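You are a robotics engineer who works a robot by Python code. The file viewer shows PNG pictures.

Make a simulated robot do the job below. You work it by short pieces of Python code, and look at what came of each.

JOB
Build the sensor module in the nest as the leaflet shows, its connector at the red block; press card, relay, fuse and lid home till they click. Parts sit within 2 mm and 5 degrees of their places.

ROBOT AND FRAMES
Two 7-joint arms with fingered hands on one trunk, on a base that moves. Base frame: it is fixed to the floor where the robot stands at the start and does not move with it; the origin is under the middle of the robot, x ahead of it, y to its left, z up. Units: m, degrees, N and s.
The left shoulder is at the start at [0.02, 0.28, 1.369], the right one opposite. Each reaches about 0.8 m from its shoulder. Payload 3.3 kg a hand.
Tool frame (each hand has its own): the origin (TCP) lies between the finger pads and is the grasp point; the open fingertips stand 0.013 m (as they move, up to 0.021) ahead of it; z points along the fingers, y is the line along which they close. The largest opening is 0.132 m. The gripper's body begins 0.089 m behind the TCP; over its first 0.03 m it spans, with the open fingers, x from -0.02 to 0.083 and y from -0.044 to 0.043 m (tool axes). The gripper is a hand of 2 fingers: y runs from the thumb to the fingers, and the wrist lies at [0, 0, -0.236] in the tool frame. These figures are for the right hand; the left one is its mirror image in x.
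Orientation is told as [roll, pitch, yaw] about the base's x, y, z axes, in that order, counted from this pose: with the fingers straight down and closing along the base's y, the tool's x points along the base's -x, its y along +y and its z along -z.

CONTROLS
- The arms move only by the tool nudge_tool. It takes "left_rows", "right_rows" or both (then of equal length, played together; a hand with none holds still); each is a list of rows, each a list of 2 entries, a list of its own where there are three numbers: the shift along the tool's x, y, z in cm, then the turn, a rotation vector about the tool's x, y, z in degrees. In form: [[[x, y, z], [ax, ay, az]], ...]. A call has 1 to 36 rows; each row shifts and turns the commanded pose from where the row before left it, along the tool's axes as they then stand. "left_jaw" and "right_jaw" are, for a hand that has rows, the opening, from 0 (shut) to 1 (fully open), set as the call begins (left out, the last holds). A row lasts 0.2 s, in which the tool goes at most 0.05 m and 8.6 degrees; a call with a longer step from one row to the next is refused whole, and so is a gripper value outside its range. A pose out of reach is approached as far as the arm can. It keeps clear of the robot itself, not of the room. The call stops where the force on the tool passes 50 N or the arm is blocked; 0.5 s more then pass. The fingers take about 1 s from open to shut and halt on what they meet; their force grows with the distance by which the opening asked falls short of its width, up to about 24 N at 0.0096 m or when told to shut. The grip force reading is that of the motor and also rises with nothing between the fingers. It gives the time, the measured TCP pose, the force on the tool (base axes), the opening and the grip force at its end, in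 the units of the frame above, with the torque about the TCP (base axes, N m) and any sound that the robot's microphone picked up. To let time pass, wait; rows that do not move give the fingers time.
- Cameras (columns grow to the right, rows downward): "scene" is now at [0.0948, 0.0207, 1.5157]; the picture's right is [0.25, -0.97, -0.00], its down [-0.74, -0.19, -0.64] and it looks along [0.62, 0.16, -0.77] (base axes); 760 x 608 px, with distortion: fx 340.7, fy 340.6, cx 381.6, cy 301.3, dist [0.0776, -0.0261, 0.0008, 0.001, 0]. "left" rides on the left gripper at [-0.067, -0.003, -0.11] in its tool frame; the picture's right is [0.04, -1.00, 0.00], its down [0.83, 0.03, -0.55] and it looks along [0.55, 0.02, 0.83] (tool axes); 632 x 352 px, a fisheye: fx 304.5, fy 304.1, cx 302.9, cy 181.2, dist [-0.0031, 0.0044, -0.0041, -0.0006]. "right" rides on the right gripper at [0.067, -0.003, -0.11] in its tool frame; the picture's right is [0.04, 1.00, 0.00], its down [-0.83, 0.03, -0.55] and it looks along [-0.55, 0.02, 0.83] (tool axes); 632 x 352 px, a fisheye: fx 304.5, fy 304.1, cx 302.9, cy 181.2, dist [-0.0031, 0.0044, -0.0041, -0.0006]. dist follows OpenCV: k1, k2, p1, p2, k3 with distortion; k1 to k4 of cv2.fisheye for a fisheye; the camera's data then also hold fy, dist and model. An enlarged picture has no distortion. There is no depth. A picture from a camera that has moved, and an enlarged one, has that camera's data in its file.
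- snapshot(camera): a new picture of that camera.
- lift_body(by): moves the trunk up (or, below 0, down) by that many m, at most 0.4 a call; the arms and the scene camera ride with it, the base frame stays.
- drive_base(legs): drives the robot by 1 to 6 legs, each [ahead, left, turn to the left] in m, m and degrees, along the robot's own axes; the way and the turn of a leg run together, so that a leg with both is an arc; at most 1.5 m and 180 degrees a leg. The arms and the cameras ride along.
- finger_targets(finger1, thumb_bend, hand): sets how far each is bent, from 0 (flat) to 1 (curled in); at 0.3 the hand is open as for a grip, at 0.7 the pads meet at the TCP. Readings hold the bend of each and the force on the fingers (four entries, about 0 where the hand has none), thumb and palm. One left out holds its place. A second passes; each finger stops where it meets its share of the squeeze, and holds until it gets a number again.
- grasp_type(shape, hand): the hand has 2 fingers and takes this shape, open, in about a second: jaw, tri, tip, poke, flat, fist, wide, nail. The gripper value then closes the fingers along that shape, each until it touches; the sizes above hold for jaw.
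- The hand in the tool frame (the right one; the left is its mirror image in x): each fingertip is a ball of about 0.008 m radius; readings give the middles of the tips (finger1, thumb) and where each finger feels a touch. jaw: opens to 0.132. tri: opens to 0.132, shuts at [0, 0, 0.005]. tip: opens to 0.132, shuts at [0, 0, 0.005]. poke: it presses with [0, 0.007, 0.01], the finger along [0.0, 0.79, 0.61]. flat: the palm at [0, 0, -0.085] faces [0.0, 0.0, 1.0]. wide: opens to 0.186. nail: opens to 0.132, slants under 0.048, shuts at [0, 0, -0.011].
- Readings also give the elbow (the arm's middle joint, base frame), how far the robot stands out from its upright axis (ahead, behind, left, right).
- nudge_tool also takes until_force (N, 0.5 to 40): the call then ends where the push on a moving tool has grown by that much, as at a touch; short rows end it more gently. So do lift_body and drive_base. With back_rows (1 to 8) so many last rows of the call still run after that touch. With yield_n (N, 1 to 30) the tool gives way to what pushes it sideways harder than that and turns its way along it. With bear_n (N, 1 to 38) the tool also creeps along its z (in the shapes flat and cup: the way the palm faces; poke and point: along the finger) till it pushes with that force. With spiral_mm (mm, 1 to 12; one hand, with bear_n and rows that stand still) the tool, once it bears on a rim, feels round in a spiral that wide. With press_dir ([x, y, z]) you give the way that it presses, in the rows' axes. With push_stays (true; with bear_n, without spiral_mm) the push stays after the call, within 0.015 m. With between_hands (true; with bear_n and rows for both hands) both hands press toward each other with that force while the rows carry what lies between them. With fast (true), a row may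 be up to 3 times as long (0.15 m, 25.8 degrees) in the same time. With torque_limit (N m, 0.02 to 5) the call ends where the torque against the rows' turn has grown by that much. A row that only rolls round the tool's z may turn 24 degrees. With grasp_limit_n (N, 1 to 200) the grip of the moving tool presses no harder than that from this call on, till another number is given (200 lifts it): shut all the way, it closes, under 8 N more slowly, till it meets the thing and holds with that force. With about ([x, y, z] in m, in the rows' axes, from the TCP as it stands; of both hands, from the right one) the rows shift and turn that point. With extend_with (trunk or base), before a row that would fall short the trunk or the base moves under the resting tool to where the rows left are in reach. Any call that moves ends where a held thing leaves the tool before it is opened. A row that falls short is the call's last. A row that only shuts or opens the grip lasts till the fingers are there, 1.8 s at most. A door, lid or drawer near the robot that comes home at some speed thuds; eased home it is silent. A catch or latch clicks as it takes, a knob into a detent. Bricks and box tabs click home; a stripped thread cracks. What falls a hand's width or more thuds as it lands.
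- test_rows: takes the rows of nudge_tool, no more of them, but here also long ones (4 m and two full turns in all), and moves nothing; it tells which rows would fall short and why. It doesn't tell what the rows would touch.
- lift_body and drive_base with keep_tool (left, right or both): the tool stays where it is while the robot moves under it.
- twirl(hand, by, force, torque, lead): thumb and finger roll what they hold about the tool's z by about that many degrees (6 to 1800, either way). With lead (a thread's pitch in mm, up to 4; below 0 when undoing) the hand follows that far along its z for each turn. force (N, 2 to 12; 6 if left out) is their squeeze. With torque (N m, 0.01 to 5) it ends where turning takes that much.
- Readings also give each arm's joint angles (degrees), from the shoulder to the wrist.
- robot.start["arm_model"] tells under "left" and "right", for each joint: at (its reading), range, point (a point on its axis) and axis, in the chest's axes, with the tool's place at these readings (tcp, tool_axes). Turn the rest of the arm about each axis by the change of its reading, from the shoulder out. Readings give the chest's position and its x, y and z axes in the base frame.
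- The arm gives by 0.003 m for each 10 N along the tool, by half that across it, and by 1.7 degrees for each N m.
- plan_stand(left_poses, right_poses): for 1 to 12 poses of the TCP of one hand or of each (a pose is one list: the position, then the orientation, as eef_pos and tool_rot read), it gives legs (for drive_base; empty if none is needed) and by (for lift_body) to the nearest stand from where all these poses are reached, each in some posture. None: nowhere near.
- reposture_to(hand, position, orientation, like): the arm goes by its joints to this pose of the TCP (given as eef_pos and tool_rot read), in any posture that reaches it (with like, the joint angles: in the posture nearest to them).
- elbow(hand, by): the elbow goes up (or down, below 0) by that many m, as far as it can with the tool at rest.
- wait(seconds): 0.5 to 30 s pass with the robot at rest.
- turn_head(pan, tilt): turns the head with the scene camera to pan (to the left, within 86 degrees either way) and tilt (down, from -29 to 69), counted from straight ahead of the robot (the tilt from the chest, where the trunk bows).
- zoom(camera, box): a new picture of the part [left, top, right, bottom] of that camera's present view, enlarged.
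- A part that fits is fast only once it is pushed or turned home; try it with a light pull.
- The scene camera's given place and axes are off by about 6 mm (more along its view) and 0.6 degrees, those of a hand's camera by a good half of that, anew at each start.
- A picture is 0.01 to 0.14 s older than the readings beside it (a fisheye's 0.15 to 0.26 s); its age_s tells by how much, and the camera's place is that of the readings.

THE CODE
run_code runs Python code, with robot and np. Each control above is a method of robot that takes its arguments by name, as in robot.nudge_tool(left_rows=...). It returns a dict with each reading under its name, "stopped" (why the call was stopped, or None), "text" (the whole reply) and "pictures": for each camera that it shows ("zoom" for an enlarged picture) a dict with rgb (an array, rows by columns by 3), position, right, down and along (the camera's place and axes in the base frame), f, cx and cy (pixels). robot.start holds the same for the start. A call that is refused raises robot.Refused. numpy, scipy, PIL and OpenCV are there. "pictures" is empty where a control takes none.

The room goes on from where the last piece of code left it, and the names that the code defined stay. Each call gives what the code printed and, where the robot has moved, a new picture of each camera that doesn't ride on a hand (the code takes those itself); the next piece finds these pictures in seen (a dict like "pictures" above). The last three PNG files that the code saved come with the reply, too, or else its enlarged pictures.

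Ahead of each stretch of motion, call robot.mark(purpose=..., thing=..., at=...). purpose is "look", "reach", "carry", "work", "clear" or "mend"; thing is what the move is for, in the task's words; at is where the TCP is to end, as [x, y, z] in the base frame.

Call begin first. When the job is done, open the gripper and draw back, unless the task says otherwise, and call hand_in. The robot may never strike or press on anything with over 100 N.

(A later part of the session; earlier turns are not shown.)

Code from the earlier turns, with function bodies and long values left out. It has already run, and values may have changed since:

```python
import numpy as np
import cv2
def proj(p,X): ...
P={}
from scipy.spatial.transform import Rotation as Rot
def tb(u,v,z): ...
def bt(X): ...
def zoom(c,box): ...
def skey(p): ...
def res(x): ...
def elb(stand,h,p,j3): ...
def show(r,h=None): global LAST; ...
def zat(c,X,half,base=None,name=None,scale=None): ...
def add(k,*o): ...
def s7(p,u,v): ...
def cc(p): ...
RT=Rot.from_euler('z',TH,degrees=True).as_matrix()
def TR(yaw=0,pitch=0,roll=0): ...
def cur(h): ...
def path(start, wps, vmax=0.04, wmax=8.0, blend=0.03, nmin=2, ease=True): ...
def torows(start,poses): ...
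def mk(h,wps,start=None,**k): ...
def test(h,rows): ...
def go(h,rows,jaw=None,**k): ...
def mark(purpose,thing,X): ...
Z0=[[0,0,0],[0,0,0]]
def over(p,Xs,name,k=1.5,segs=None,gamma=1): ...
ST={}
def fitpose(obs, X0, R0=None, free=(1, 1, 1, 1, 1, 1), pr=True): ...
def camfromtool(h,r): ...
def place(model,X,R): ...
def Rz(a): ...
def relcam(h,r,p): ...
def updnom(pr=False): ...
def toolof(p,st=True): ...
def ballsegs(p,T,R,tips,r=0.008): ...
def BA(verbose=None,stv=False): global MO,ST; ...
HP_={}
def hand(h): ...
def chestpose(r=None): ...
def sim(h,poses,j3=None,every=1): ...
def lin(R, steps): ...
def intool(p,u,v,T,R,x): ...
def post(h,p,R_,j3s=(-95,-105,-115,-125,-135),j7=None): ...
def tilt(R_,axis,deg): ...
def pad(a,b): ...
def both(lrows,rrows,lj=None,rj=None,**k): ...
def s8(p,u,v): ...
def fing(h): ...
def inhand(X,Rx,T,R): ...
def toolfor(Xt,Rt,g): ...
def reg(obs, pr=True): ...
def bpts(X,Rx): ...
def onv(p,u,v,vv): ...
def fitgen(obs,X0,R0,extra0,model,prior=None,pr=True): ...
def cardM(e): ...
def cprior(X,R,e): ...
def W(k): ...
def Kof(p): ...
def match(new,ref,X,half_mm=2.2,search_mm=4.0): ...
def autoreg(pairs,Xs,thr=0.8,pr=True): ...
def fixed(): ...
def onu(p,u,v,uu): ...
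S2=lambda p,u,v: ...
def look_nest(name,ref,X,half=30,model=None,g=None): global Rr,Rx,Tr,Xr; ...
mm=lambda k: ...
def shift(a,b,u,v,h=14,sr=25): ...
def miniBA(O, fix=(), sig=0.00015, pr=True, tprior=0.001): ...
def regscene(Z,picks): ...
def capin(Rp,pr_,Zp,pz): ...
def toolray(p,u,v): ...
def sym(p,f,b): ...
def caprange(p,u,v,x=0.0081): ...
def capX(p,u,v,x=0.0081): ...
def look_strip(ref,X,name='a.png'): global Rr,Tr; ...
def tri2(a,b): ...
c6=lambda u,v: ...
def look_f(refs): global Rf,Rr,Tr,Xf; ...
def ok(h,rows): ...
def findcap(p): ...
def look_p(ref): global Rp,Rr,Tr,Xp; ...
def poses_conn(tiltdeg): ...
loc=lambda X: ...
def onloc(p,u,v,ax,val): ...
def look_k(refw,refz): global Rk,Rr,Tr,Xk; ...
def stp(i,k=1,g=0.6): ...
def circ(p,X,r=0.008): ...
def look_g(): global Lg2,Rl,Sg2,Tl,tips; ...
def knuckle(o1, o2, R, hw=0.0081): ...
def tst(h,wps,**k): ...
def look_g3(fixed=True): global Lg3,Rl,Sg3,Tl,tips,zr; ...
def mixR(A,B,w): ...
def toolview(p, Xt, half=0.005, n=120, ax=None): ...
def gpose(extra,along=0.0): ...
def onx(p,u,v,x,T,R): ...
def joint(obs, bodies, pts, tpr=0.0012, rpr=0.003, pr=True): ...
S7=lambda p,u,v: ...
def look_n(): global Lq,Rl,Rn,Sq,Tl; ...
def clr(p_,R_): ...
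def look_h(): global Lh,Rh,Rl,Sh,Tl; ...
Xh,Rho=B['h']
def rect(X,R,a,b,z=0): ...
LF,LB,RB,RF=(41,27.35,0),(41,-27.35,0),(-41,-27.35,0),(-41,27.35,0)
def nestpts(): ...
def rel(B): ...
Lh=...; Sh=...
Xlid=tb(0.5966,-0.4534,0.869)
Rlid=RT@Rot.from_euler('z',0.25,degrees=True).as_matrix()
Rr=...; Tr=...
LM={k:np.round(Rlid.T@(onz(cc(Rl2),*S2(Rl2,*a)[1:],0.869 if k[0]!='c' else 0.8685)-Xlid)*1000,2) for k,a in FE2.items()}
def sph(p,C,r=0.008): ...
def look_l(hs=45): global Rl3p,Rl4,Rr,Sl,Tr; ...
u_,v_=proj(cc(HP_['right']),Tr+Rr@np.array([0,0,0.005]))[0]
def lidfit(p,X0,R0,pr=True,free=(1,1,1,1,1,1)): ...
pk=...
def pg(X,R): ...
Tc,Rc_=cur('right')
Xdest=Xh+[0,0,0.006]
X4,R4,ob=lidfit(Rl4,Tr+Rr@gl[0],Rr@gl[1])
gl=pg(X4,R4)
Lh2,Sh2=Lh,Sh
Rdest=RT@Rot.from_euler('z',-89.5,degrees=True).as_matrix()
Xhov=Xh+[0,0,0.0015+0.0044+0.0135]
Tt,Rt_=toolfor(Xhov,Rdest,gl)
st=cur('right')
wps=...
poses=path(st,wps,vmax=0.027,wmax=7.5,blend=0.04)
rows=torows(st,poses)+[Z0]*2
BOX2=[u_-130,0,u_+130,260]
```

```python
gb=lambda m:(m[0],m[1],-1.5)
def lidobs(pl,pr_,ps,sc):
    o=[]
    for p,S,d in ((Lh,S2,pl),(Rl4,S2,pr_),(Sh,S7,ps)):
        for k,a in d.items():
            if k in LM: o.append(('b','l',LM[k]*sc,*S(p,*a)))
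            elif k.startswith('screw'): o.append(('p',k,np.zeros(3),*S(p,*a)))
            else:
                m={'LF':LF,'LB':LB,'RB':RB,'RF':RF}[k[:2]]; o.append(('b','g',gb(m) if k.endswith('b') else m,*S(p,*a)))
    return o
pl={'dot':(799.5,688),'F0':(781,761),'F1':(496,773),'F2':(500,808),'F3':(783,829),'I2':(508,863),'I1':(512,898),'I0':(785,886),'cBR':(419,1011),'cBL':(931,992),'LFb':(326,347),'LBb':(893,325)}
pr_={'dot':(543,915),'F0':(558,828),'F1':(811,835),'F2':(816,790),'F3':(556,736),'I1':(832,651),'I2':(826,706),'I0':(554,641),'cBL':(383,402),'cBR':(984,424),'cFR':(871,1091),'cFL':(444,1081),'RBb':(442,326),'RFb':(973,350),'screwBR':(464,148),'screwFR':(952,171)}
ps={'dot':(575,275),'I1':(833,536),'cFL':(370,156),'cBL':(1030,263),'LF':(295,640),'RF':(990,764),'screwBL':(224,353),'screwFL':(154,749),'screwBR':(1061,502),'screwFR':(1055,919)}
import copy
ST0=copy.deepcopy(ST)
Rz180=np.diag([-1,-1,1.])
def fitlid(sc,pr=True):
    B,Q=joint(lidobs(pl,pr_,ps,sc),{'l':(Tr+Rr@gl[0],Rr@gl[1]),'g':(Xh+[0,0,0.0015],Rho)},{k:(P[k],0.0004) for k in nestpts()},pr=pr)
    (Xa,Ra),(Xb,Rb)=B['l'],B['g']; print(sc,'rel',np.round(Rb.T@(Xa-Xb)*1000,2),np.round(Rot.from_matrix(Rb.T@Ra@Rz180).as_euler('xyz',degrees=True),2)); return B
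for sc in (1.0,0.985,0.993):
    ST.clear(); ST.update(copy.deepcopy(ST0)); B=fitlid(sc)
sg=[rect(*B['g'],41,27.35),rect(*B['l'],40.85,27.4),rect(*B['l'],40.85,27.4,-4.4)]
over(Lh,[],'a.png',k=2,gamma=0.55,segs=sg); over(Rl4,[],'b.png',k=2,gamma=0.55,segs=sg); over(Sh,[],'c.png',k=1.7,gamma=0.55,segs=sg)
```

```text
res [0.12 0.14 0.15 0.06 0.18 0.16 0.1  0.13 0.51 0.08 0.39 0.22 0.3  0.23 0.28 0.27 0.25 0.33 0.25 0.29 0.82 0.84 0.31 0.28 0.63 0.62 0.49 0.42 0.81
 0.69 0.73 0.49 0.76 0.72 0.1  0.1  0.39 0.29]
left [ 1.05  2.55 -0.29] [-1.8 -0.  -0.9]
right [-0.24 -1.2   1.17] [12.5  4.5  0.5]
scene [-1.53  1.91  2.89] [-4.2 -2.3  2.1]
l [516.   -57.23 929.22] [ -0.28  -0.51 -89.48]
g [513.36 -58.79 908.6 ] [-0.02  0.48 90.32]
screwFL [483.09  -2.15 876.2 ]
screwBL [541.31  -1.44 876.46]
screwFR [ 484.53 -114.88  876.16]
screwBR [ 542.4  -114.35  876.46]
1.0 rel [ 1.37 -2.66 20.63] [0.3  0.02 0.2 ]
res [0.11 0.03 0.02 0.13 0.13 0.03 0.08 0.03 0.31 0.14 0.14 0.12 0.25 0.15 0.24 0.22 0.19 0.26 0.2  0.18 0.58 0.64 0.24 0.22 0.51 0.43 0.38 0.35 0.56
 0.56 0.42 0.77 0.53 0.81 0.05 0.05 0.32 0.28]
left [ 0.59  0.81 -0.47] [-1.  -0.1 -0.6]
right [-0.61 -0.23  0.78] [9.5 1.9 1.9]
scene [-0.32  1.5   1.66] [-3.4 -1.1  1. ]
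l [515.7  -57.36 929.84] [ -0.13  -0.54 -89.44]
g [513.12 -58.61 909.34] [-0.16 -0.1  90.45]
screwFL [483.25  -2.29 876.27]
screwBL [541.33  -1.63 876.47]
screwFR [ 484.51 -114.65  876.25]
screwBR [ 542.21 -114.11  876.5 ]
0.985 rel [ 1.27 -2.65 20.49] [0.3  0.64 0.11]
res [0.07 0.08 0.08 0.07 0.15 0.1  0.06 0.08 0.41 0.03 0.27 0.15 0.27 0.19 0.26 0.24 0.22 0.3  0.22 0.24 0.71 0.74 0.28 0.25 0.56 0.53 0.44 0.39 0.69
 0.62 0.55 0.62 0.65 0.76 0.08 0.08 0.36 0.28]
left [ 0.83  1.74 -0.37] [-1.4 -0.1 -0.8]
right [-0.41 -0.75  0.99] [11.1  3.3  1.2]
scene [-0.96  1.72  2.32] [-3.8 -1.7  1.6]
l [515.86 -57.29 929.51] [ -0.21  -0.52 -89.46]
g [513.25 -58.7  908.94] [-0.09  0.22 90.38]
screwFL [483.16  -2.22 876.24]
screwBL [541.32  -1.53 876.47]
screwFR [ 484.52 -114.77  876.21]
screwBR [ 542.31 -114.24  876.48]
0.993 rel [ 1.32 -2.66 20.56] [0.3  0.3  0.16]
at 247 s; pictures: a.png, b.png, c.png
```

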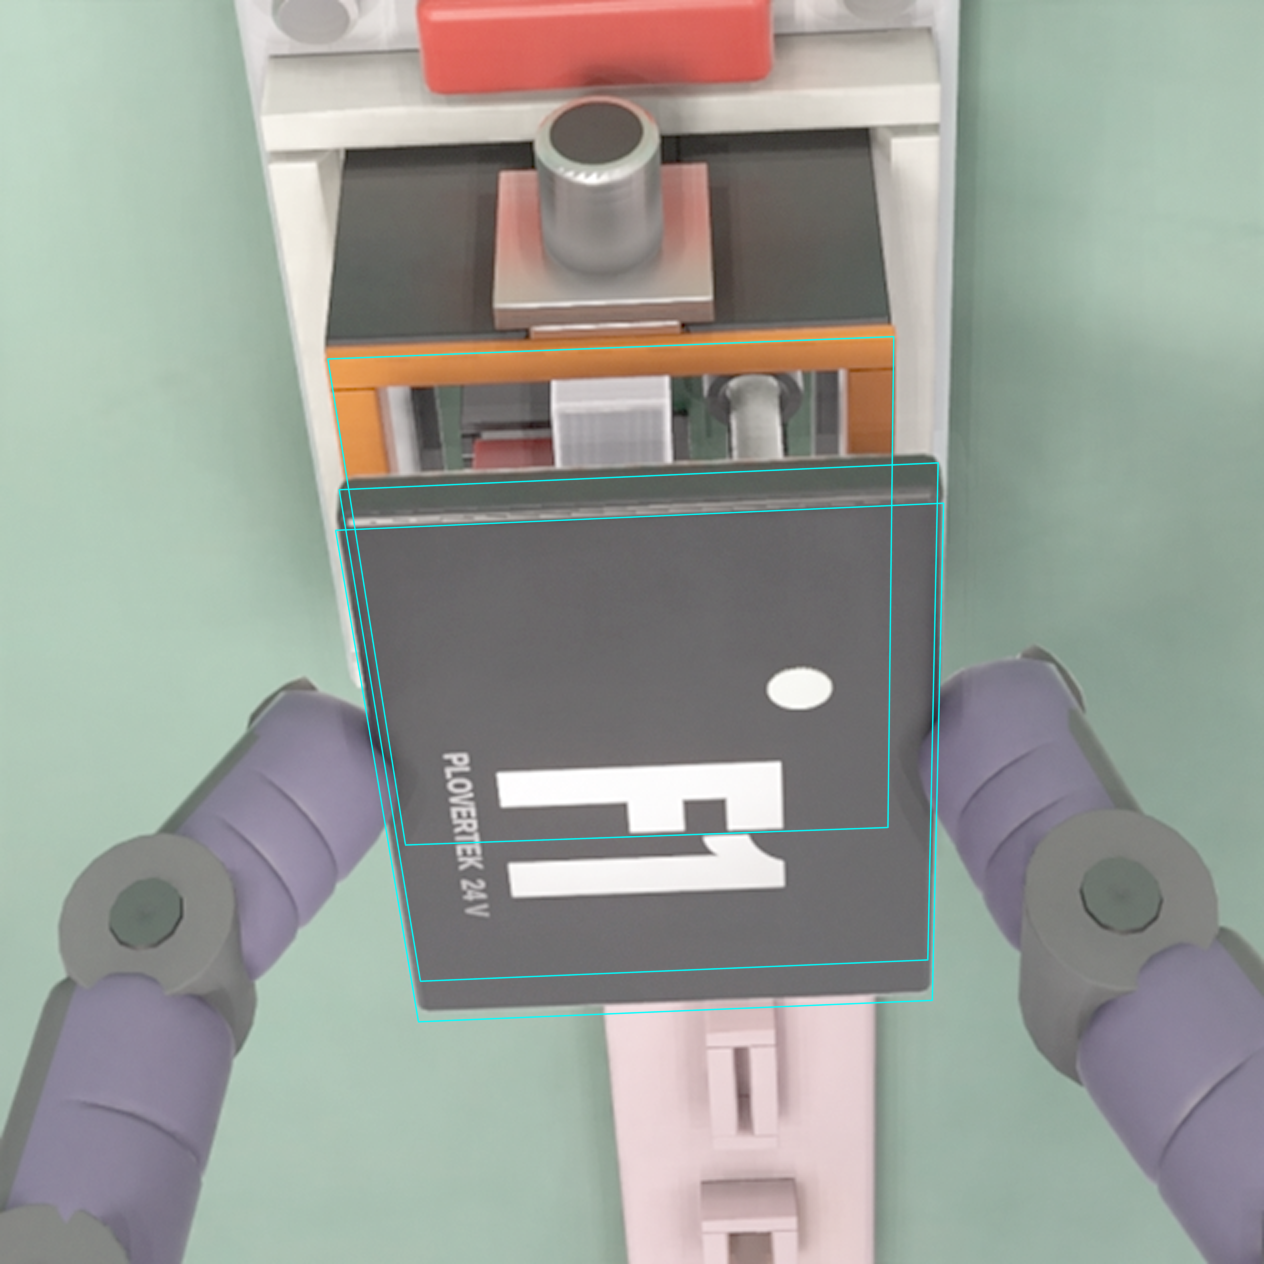

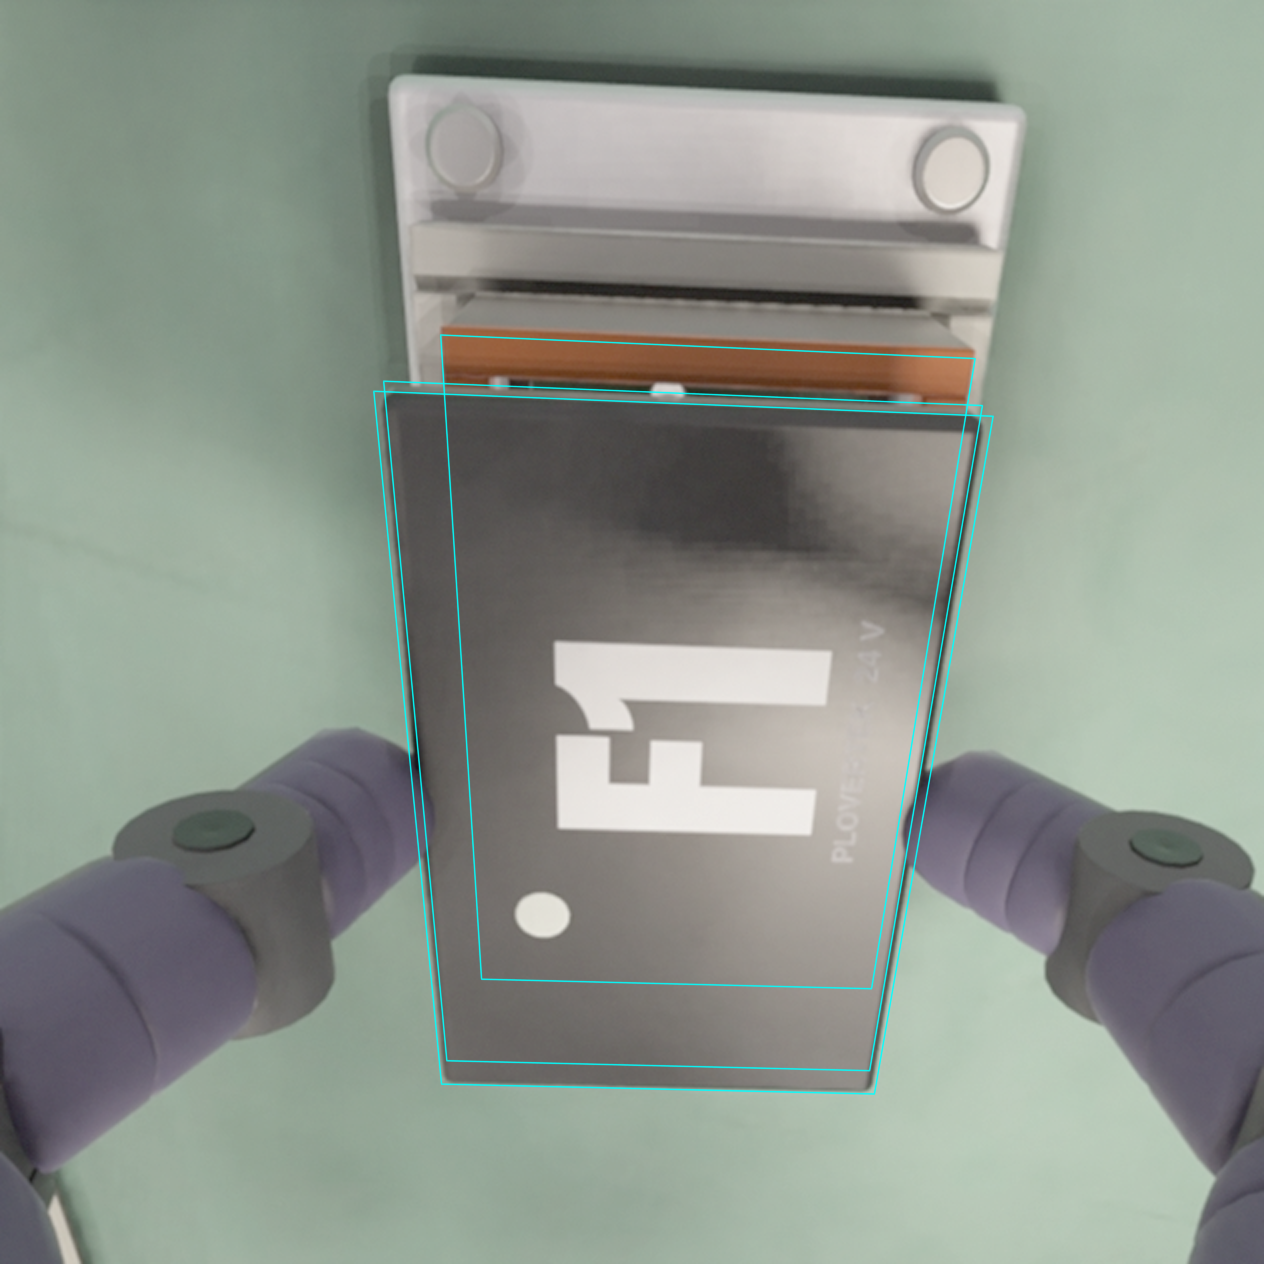

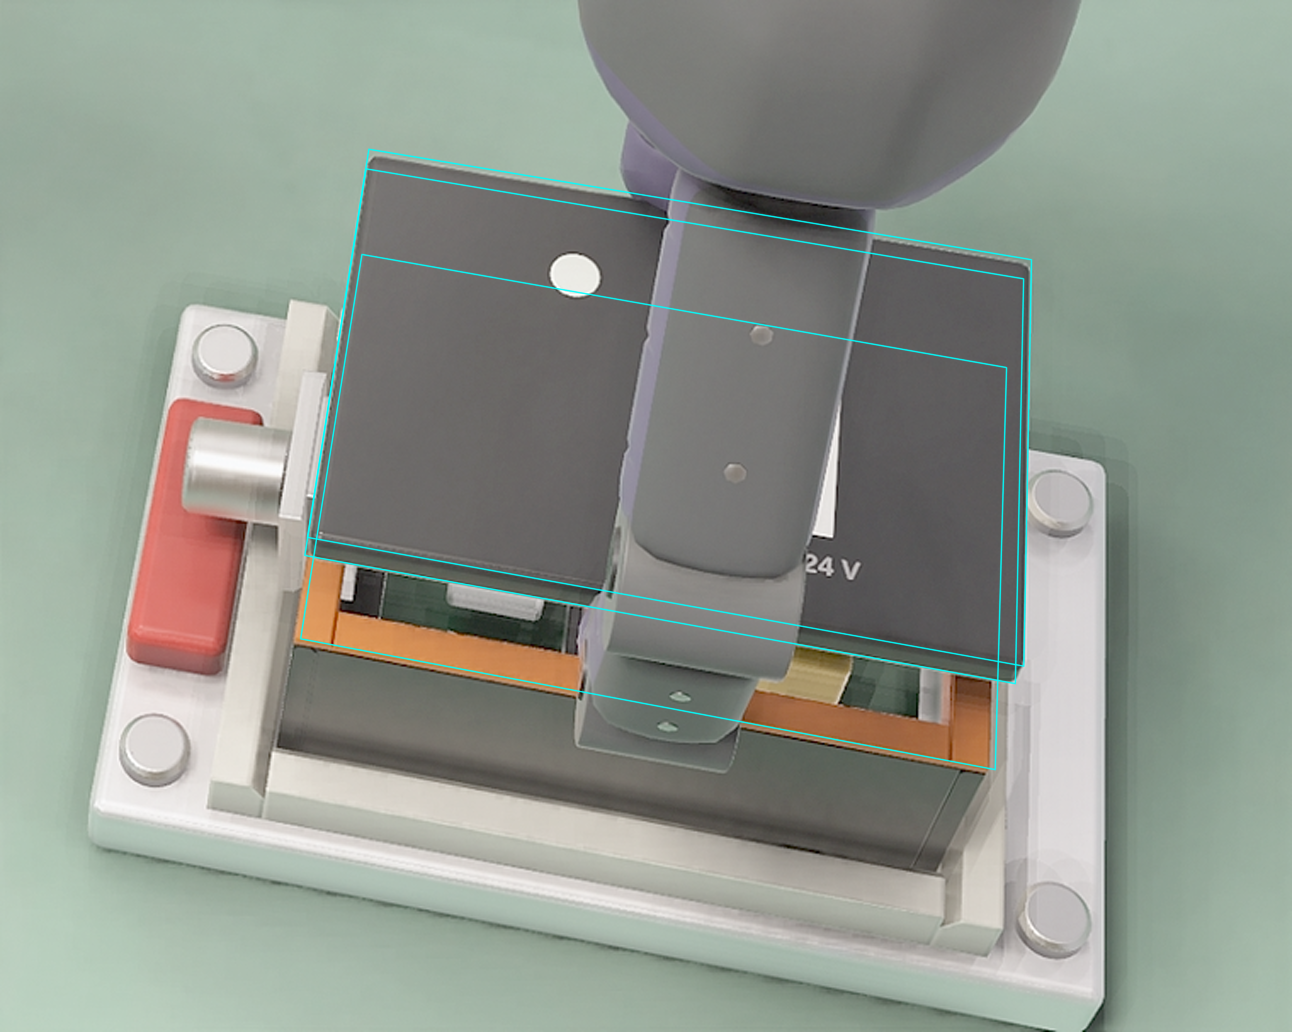

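```python
oG=[('b','g',gb(LF),*S2(Lh2,326,395)),('b','g',gb(LB),*S2(Lh2,906,373)),('b','g',RF,*S2(Lh2,404,908)),('b','g',RB,*S2(Lh2,900,889)),
    ('p','screwFL',np.zeros(3),*S2(Lh2,316,56)),('p','screwBL',np.zeros(3),*S2(Lh2,888,32)),
    ('b','g',LB,*S7(Sh2,357,254)),('b','g',RB,*S7(Sh2,1000,365)),('b','g',LF,*S7(Sh2,296,639)),('b','g',RF,*S7(Sh2,990,763)),
    ('p','screwBL',np.zeros(3),*S7(Sh2,226,354)),('p','screwFL',np.zeros(3),*S7(Sh2,156,749)),('p','screwBR',np.zeros(3),*S7(Sh2,1061,501)),('p','screwFR',np.zeros(3),*S7(Sh2,1054,918))]
ST.clear(); ST.update(copy.deepcopy(ST0))
B,Q=joint(oG,{'g':(Xh+[0,0,0.0015],Rho)},{k:(P[k],0.0002) for k in nestpts()},tpr=0.002)
print({k:np.round(bt(P[k])*1000,1) for k in nestpts()})
for sc in (0.985,0.993):
    ST.clear(); ST.update(copy.deepcopy(ST0))
    B,Q=joint(lidobs(pl,pr_,ps,sc)+oG,{'l':(Tr+Rr@gl[0],Rr@gl[1]),'g':(Xh+[0,0,0.0015],Rho)},{k:(P[k],0.0004) for k in nestpts()},tpr=0.004,rpr=0.006)
    (Xa,Ra),(Xb,Rb)=B['l'],B['g']; print(sc,'rel',np.round(Rb.T@(Xa-Xb)*1000,2),np.round(Rot.from_matrix(Rb.T@Ra@Rz180).as_euler('xyz',degrees=True),2))
print(skey(Lh),skey(Lh2),skey(Sh),skey(Sh2),skey(Rl4))
```

```text
res [0.17 0.14 0.16 0.08 0.15 0.03 0.12 0.12 0.13 0.24 0.08 0.1  0.02 0.09]
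left [-0.11  0.28 -1.82] [0.3 1.4 2.3]
scene [-0.43  0.26  0.98] [-0.2 -0.7 -0.7]
g [513.45 -58.42 908.56] [ 0.15  0.08 90.49]
screwFL [483.41  -2.47 876.32]
screwBL [541.34  -1.82 876.49]
screwFR [ 484.28 -114.3   876.42]
screwBR [ 542.23 -113.86  876.48]
{'screwFL': array([483.4,  -2.4, 876.3]), 'screwBL': array([541.3,  -1.8, 876.4]), 'screwFR': array([ 484.4, -114.3,  876.5]), 'screwBR': array([ 542.2, -113.8,  876.5])}
res [0.22 0.09 0.08 0.13 0.11 0.02 0.1  0.02 0.21 0.15 0.15 0.24 0.26 0.15 0.21 0.18 0.15 0.21 0.19 0.17 0.55 0.58 0.26 0.28 0.56 0.46 0.22 0.24 0.5
 0.47 0.44 0.77 0.51 0.79 0.09 0.18 0.16 0.18 0.21 0.12 0.15 0.13 0.19 0.07 0.08 0.07 0.14 0.27 0.09 0.06 0.04 0.19]
left [ 1.47  1.69 -1.49] [-4.7  1.5 -1.7]
right [-0.41 -0.56  0.27] [13.1  4.   1.4]
scene [0.17 4.64 1.  ] [-8.8 -2.9 -1.8]
left [-0.28  0.47 -1.42] [0.4 1.3 2.4]
scene [-0.79  1.01  1.4 ] [-1.3 -1.4 -1.2]
l [515.87 -57.14 929.46] [ -0.23  -0.52 -89.45]
g [513.3  -58.36 908.85] [ 0.1   0.05 90.46]
screwFL [483.27  -2.36 876.45]
screwBL [541.24  -1.75 876.65]
screwFR [ 484.54 -114.45  876.04]
screwBR [ 542.2  -113.98  876.58]
0.985 rel [ 1.18 -2.54 20.62] [0.13 0.47 0.09]
res [0.16 0.07 0.11 0.06 0.12 0.08 0.08 0.08 0.25 0.08 0.27 0.22 0.28 0.18 0.24 0.2  0.18 0.25 0.22 0.21 0.67 0.69 0.29 0.32 0.64 0.58 0.23 0.23 0.62
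 0.51 0.57 0.62 0.63 0.72 0.13 0.26 0.18 0.14 0.23 0.13 0.16 0.15 0.21 0.06 0.12 0.05 0.13 0.24 0.08 0.09 0.05 0.19]
left [ 1.75  2.69 -1.04] [-5.5  2.2 -1.9]
right [-0.32 -1.33  0.68] [16.6  5.9  1.2]
scene [-0.6   4.84  1.95] [-9.  -3.5 -1.4]
left [-0.19  0.8  -1.68] [-0.7  1.   2.2]
scene [-1.18  0.9   1.61] [-1.1 -1.8 -0.8]
l [515.91 -57.09 929.47] [ -0.32  -0.45 -89.45]
g [513.32 -58.4  908.75] [ 0.11  0.17 90.44]
screwFL [483.24  -2.3  876.38]
screwBL [541.27  -1.66 876.64]
screwFR [ 484.49 -114.53  876.08]
screwBR [ 542.26 -114.06  876.6 ]
0.993 rel [ 1.23 -2.56 20.73] [0.21 0.28 0.11]
('left', np.float64(0.4138), np.float64(0.3649), np.float64(1.085), np.float64(0.1874), np.float64(-0.5223), np.float64(-0.8319)) ('left', np.float64(0.415), np.float64(0.3639), np.float64(1.0859), np.float64(0.1859), np.float64(-0.5222), np.float64(-0.8324)) ('scene', np.float64(0.2667), np.float64(0.0883), np.float64(1.3131), np.float64(0.5395), np.float64(0.3485), np.float64(-0.7665)) ('scene', np.float64(0.2675), np.float64(0.0861), np.float64(1.3138), np.float64(0.539), np.float64(0.3498), np.float64(-0.7663)) ('right', np.float64(0.5322), np.float64(0.078), np.float64(1.0423), np.float64(-0.2357), np.float64(0.4911), np.float64(-0.8386))
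at 247 s; pictures: none, as the robot has not moved
```

```python
Tc,Rc_=cur('right')
Tt=Tc+tb(-0.0025,-0.0009,-0.0088)
rows=mk('right',[(Tt,Rc_)],vmax=0.004)+[Z0]*4
if ok('right',rows):
    go('right',rows,until_force=3); fing('right')
    Lh1,Sh1,Rl4p=Lh,Sh,Rl4
    look_n2()
```

```text
8 rows: every row is in reach
t 248.3 stopped: None
  right tab [ 0.5137 -0.059   0.9218] rot [ 0.7   0.6  90.75] F [-0.2, 0.7, 0.2] M [0.01, -0.01, 0.02] w 0.0508 gf 6.4
    q [116.9, -9.9, -107.1, 89.1, -69.3, 25.5, 6.0] elbow [ 0.4508 -0.25    1.2763] tips [[0.0004, 0.0361, 0.0052], [0.0, -0.0308, 0.0042]]
   ["right joints allow a turn about the tool's z of: [170.0, -80.0]", 'stops so far: 1']
   chest [ 0.1867 -0.0309  1.1649]
   fingers [5.4, 0.0, 0.0, 0.1, 5.3, 0.1] touch [[0.0002, 0.0299, 0.0054], [-0.0001, -0.0253, 0.0055]] meanF [0.15, 0.35, -0.26]
tool [515.1727 -58.8095 922.3149] [179.2059  -0.6363 -89.3832]
at 248 s; pictures: scene, a.png, b.png, c.png
```

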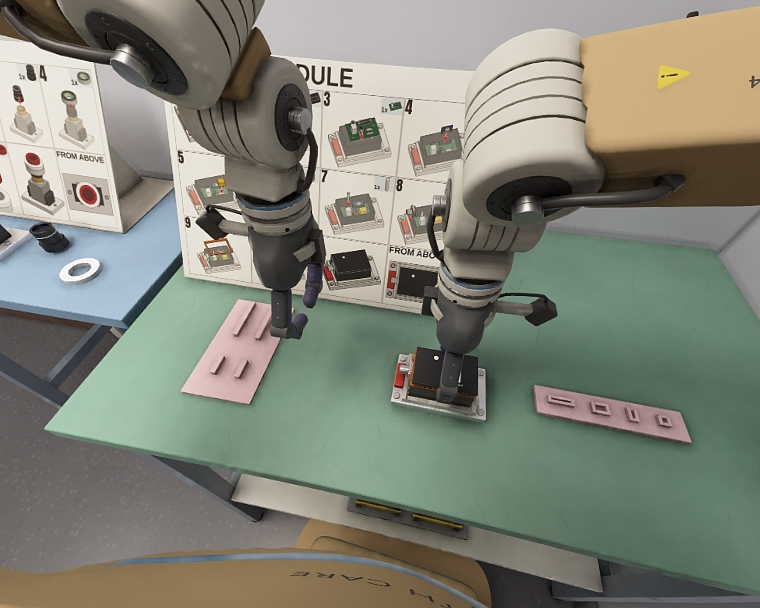

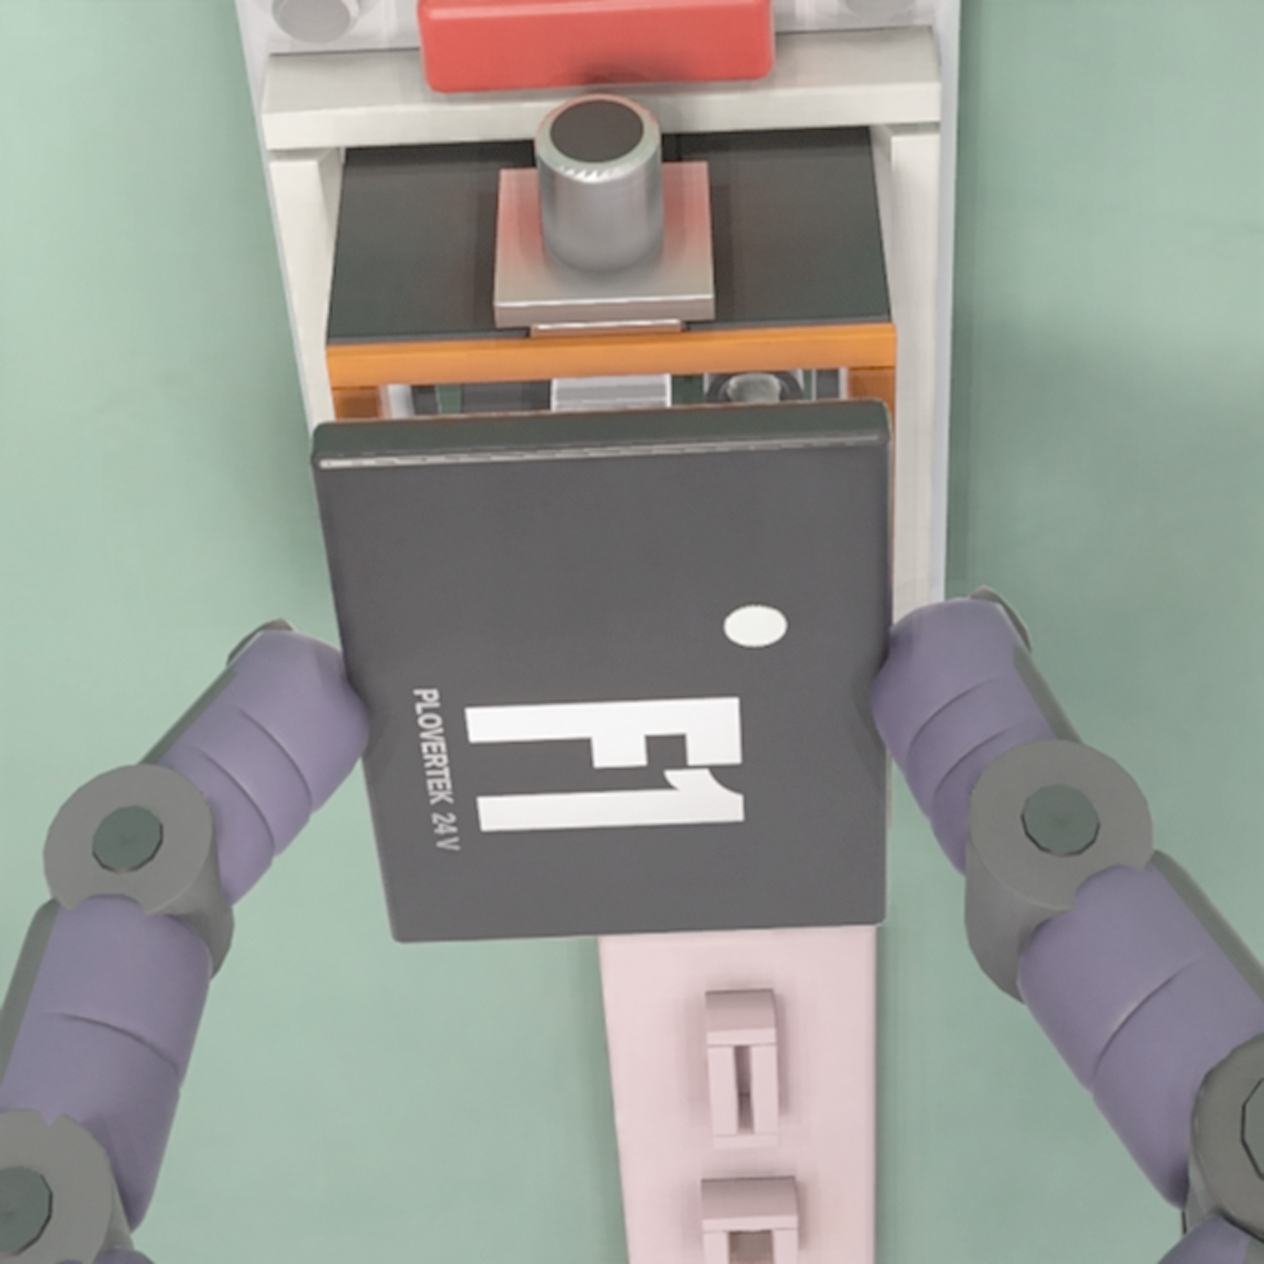

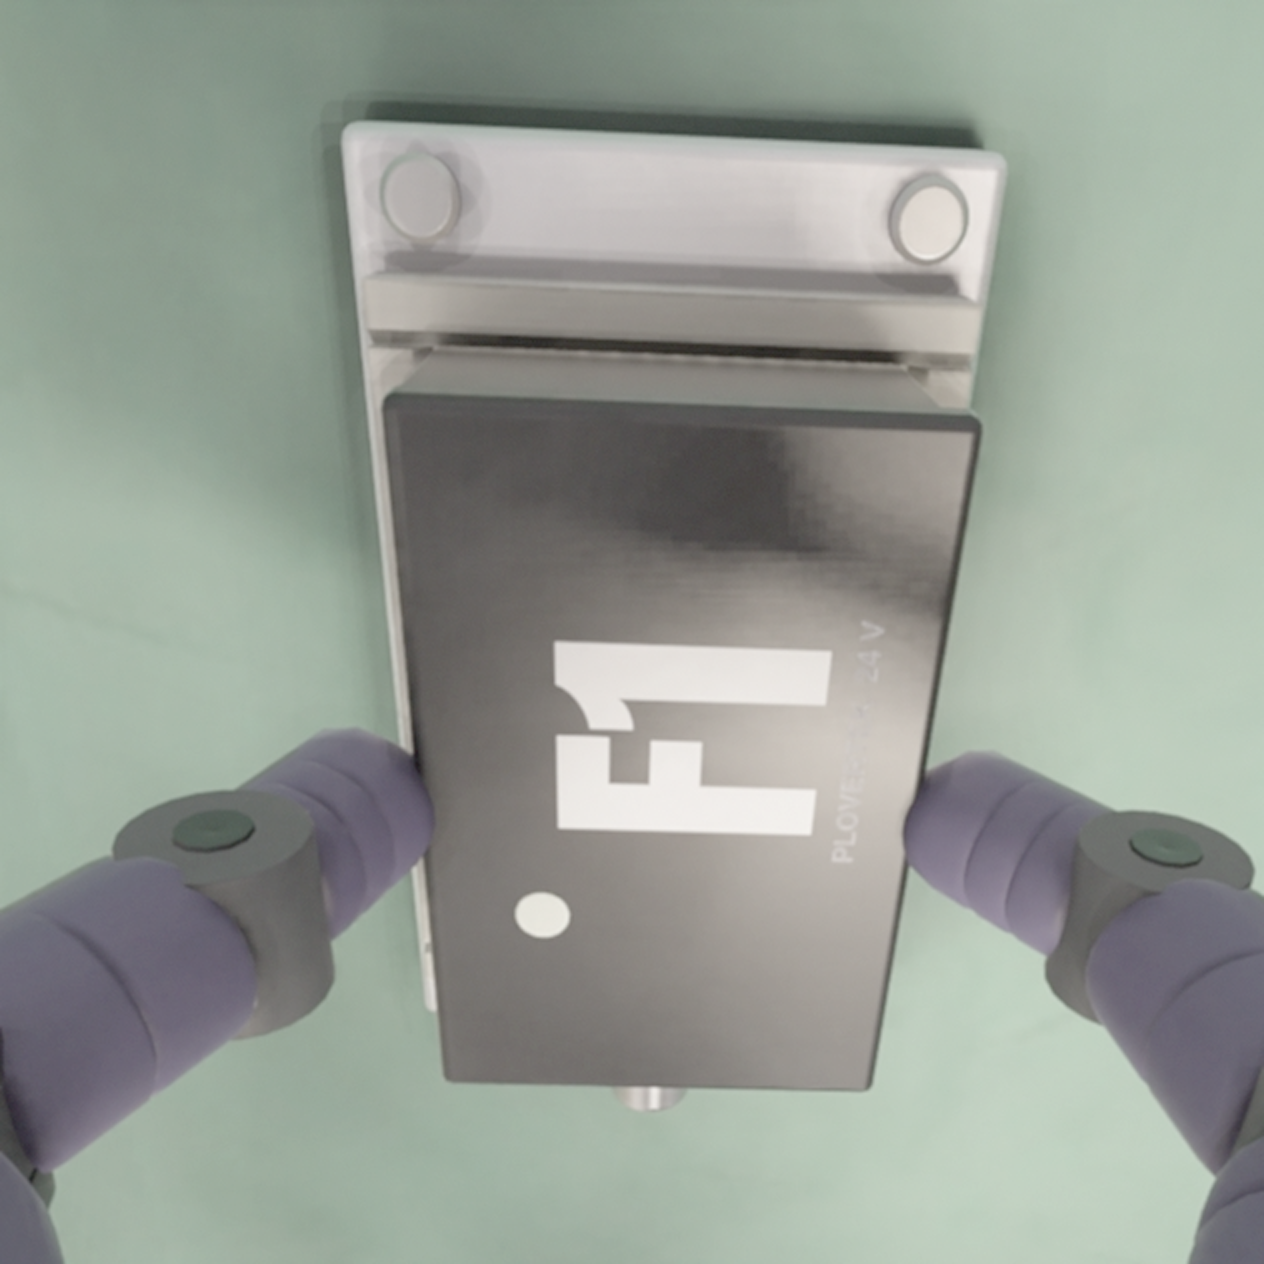

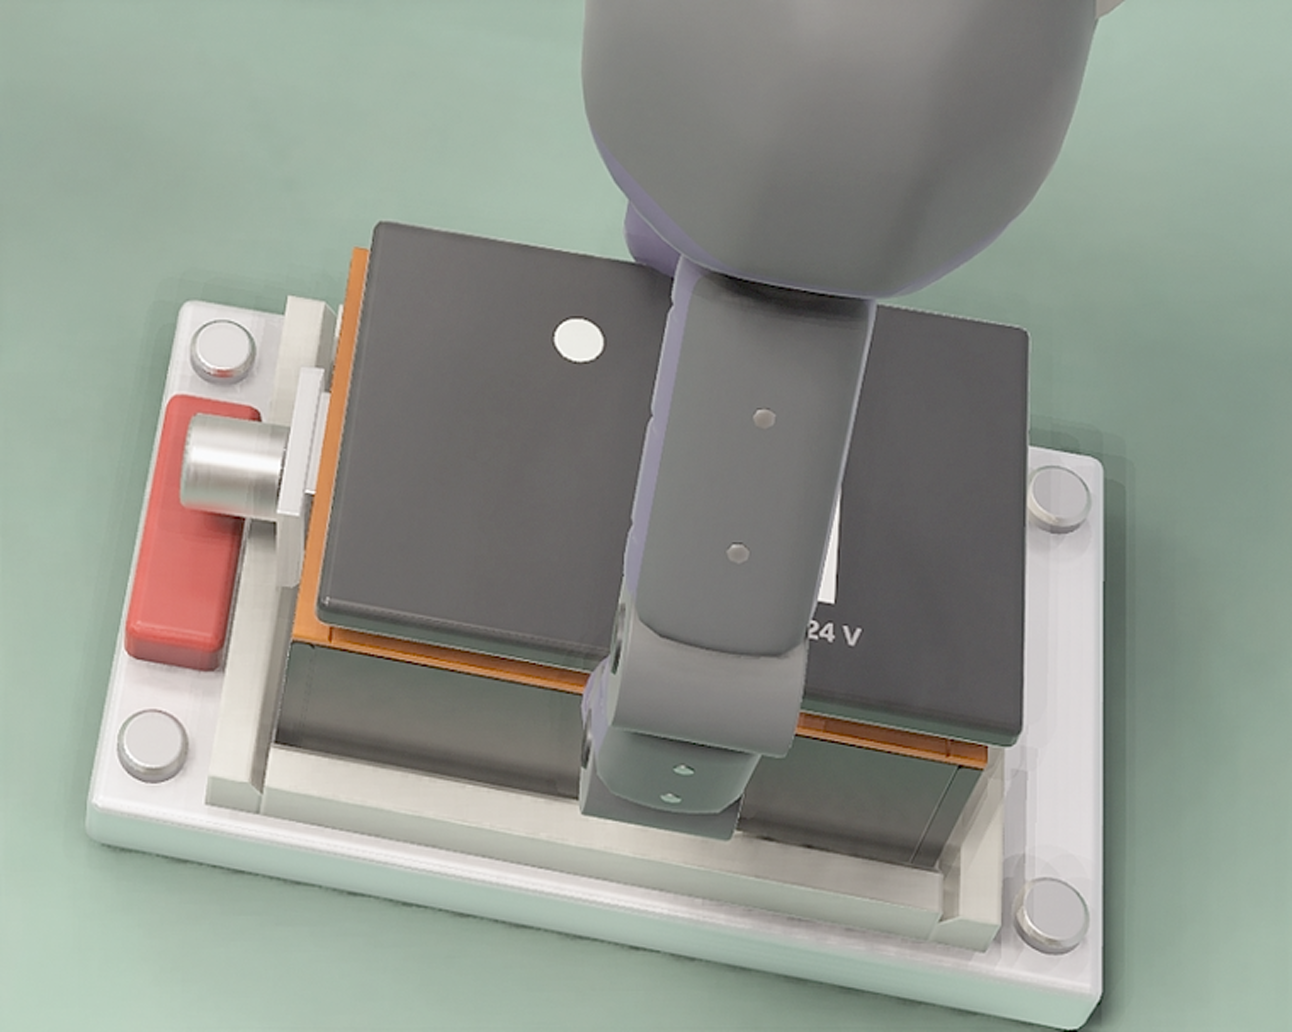

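```python
pl={'dot':(755.5,626),'F0':(738,697),'F1':(465,709),'F2':(468,743),'F3':(741,764),'I2':(477,797),'I1':(481,831),'I0':(745,820),'cBR':(393,943),'cBL':(886,923),'LFb':(326,345),'LBb':(894,323)}
pr_={'dot':(543,915),'F0':(558,828),'F1':(811,835),'F2':(816,790),'F3':(556,736),'I1':(832,651),'I2':(826,706),'I0':(554,641),'cBL':(383,402),'cBR':(984,424),'cFR':(871,1091),'cFL':(444,1081),'screwBR':(420,198),'screwFR':(929,221)}
ps={'dot':(579,340),'I1':(835,604),'cFL':(375,221),'cBL':(1029,328),'LF':(292,636),'RF':(987,760),'LB':(353,248),'screwBL':(223,349),'screwFL':(152,744),'screwBR':(1058,497),'screwFR':(1052,914)}
ST0=copy.deepcopy(ST)
for sc in (0.993,0.985):
    ST.clear(); ST.update(copy.deepcopy(ST0))
    B,Q=joint(lidobs(pl,pr_,ps,sc)+oG,{'l':(Tr+Rr@gl[0],Rr@gl[1]),'g':(Xh+[0,0,0.0015],Rho)},{k:(P[k],0.0003) for k in nestpts()},tpr=0.002,rpr=0.004)
    (Xa,Ra),(Xb,Rb)=B['l'],B['g']; print(sc,'rel',np.round(Rb.T@(Xa-Xb)*1000,2),np.round(Rot.from_matrix(Rb.T@Ra@Rz180).as_euler('xyz',degrees=True),2))
sg=[rect(*B['g'],41,27.35),rect(*B['l'],40.7,27.3),rect(*B['l'],40.7,27.3,-4.4)]
over(Lh,[],'a.png',k=2,gamma=0.55,segs=sg); over(Rl4,[],'b.png',k=2,gamma=0.55,segs=sg); over(Sh,[],'c.png',k=1.7,gamma=0.55,segs=sg)
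```

```text
res [0.03 0.13 0.22 0.08 0.22 0.14 0.07 0.09 0.35 0.16 0.29 0.15 0.13 0.05 0.1  0.09 0.09 0.03 0.11 0.08 0.2  0.14 0.12 0.03 0.09 0.19 0.24 0.32 0.49
 0.24 0.25 0.21 0.19 0.15 0.08 0.1  0.05 0.12 0.15 0.14 0.15 0.14 0.08 0.17 0.17 0.12 0.23 0.17 0.12 0.04 0.12]
left [ 1.    2.04 -0.72] [-1.8  1.5 -0.4]
right [-0.42 -1.11  2.38] [2.4 2.4 1.3]
scene [-0.19 -1.53 -0.12] [ 3.5  0.9 -0.9]
left [-0.29  0.21 -0.45] [-0.9 -1.5  0.4]
scene [-0.03  1.32 -0.37] [-2.3 -1.3 -0.4]
l [512.04 -60.34 919.83] [ -0.28  -0.21 -89.35]
g [513.3  -58.1  908.83] [-0.06  0.27 90.51]
screwFL [483.31  -2.33 876.31]
screwBL [541.31  -1.78 876.51]
screwFR [ 484.26 -114.4   876.38]
screwBR [ 542.37 -113.97  876.5 ]
0.993 rel [-2.28  1.26 10.99] [ 0.34 -0.06  0.15]
res [0.07 0.07 0.14 0.14 0.18 0.08 0.06 0.08 0.27 0.06 0.18 0.08 0.12 0.03 0.07 0.09 0.09 0.01 0.12 0.08 0.16 0.06 0.09 0.04 0.1  0.09 0.17 0.18 0.6
 0.4  0.22 0.33 0.15 0.19 0.02 0.1  0.06 0.11 0.14 0.13 0.13 0.12 0.07 0.17 0.16 0.12 0.24 0.19 0.13 0.04 0.08]
left [ 0.89  1.19 -1.28] [-1.7  1.  -0.4]
right [-0.47 -0.39  1.85] [-0.5  1.   1.2]
scene [ 0.39 -1.93 -0.93] [ 4.   1.3 -0.9]
left [-0.26 -0.03 -0.42] [-0.5 -1.2  0.4]
scene [ 0.18  0.96 -0.69] [-1.6 -1.  -0.4]
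l [512.04 -60.39 919.85] [ -0.2   -0.3  -89.36]
g [513.3  -58.17 908.83] [-0.03  0.2  90.51]
screwFL [483.34  -2.41 876.35]
screwBL [541.3   -1.87 876.51]
screwFR [ 484.31 -114.31  876.37]
screwBR [ 542.29 -113.88  876.52]
0.985 rel [-2.25  1.27 11.01] [0.23 0.1  0.13]
at 248 s; pictures: a.png, b.png, c.png
```

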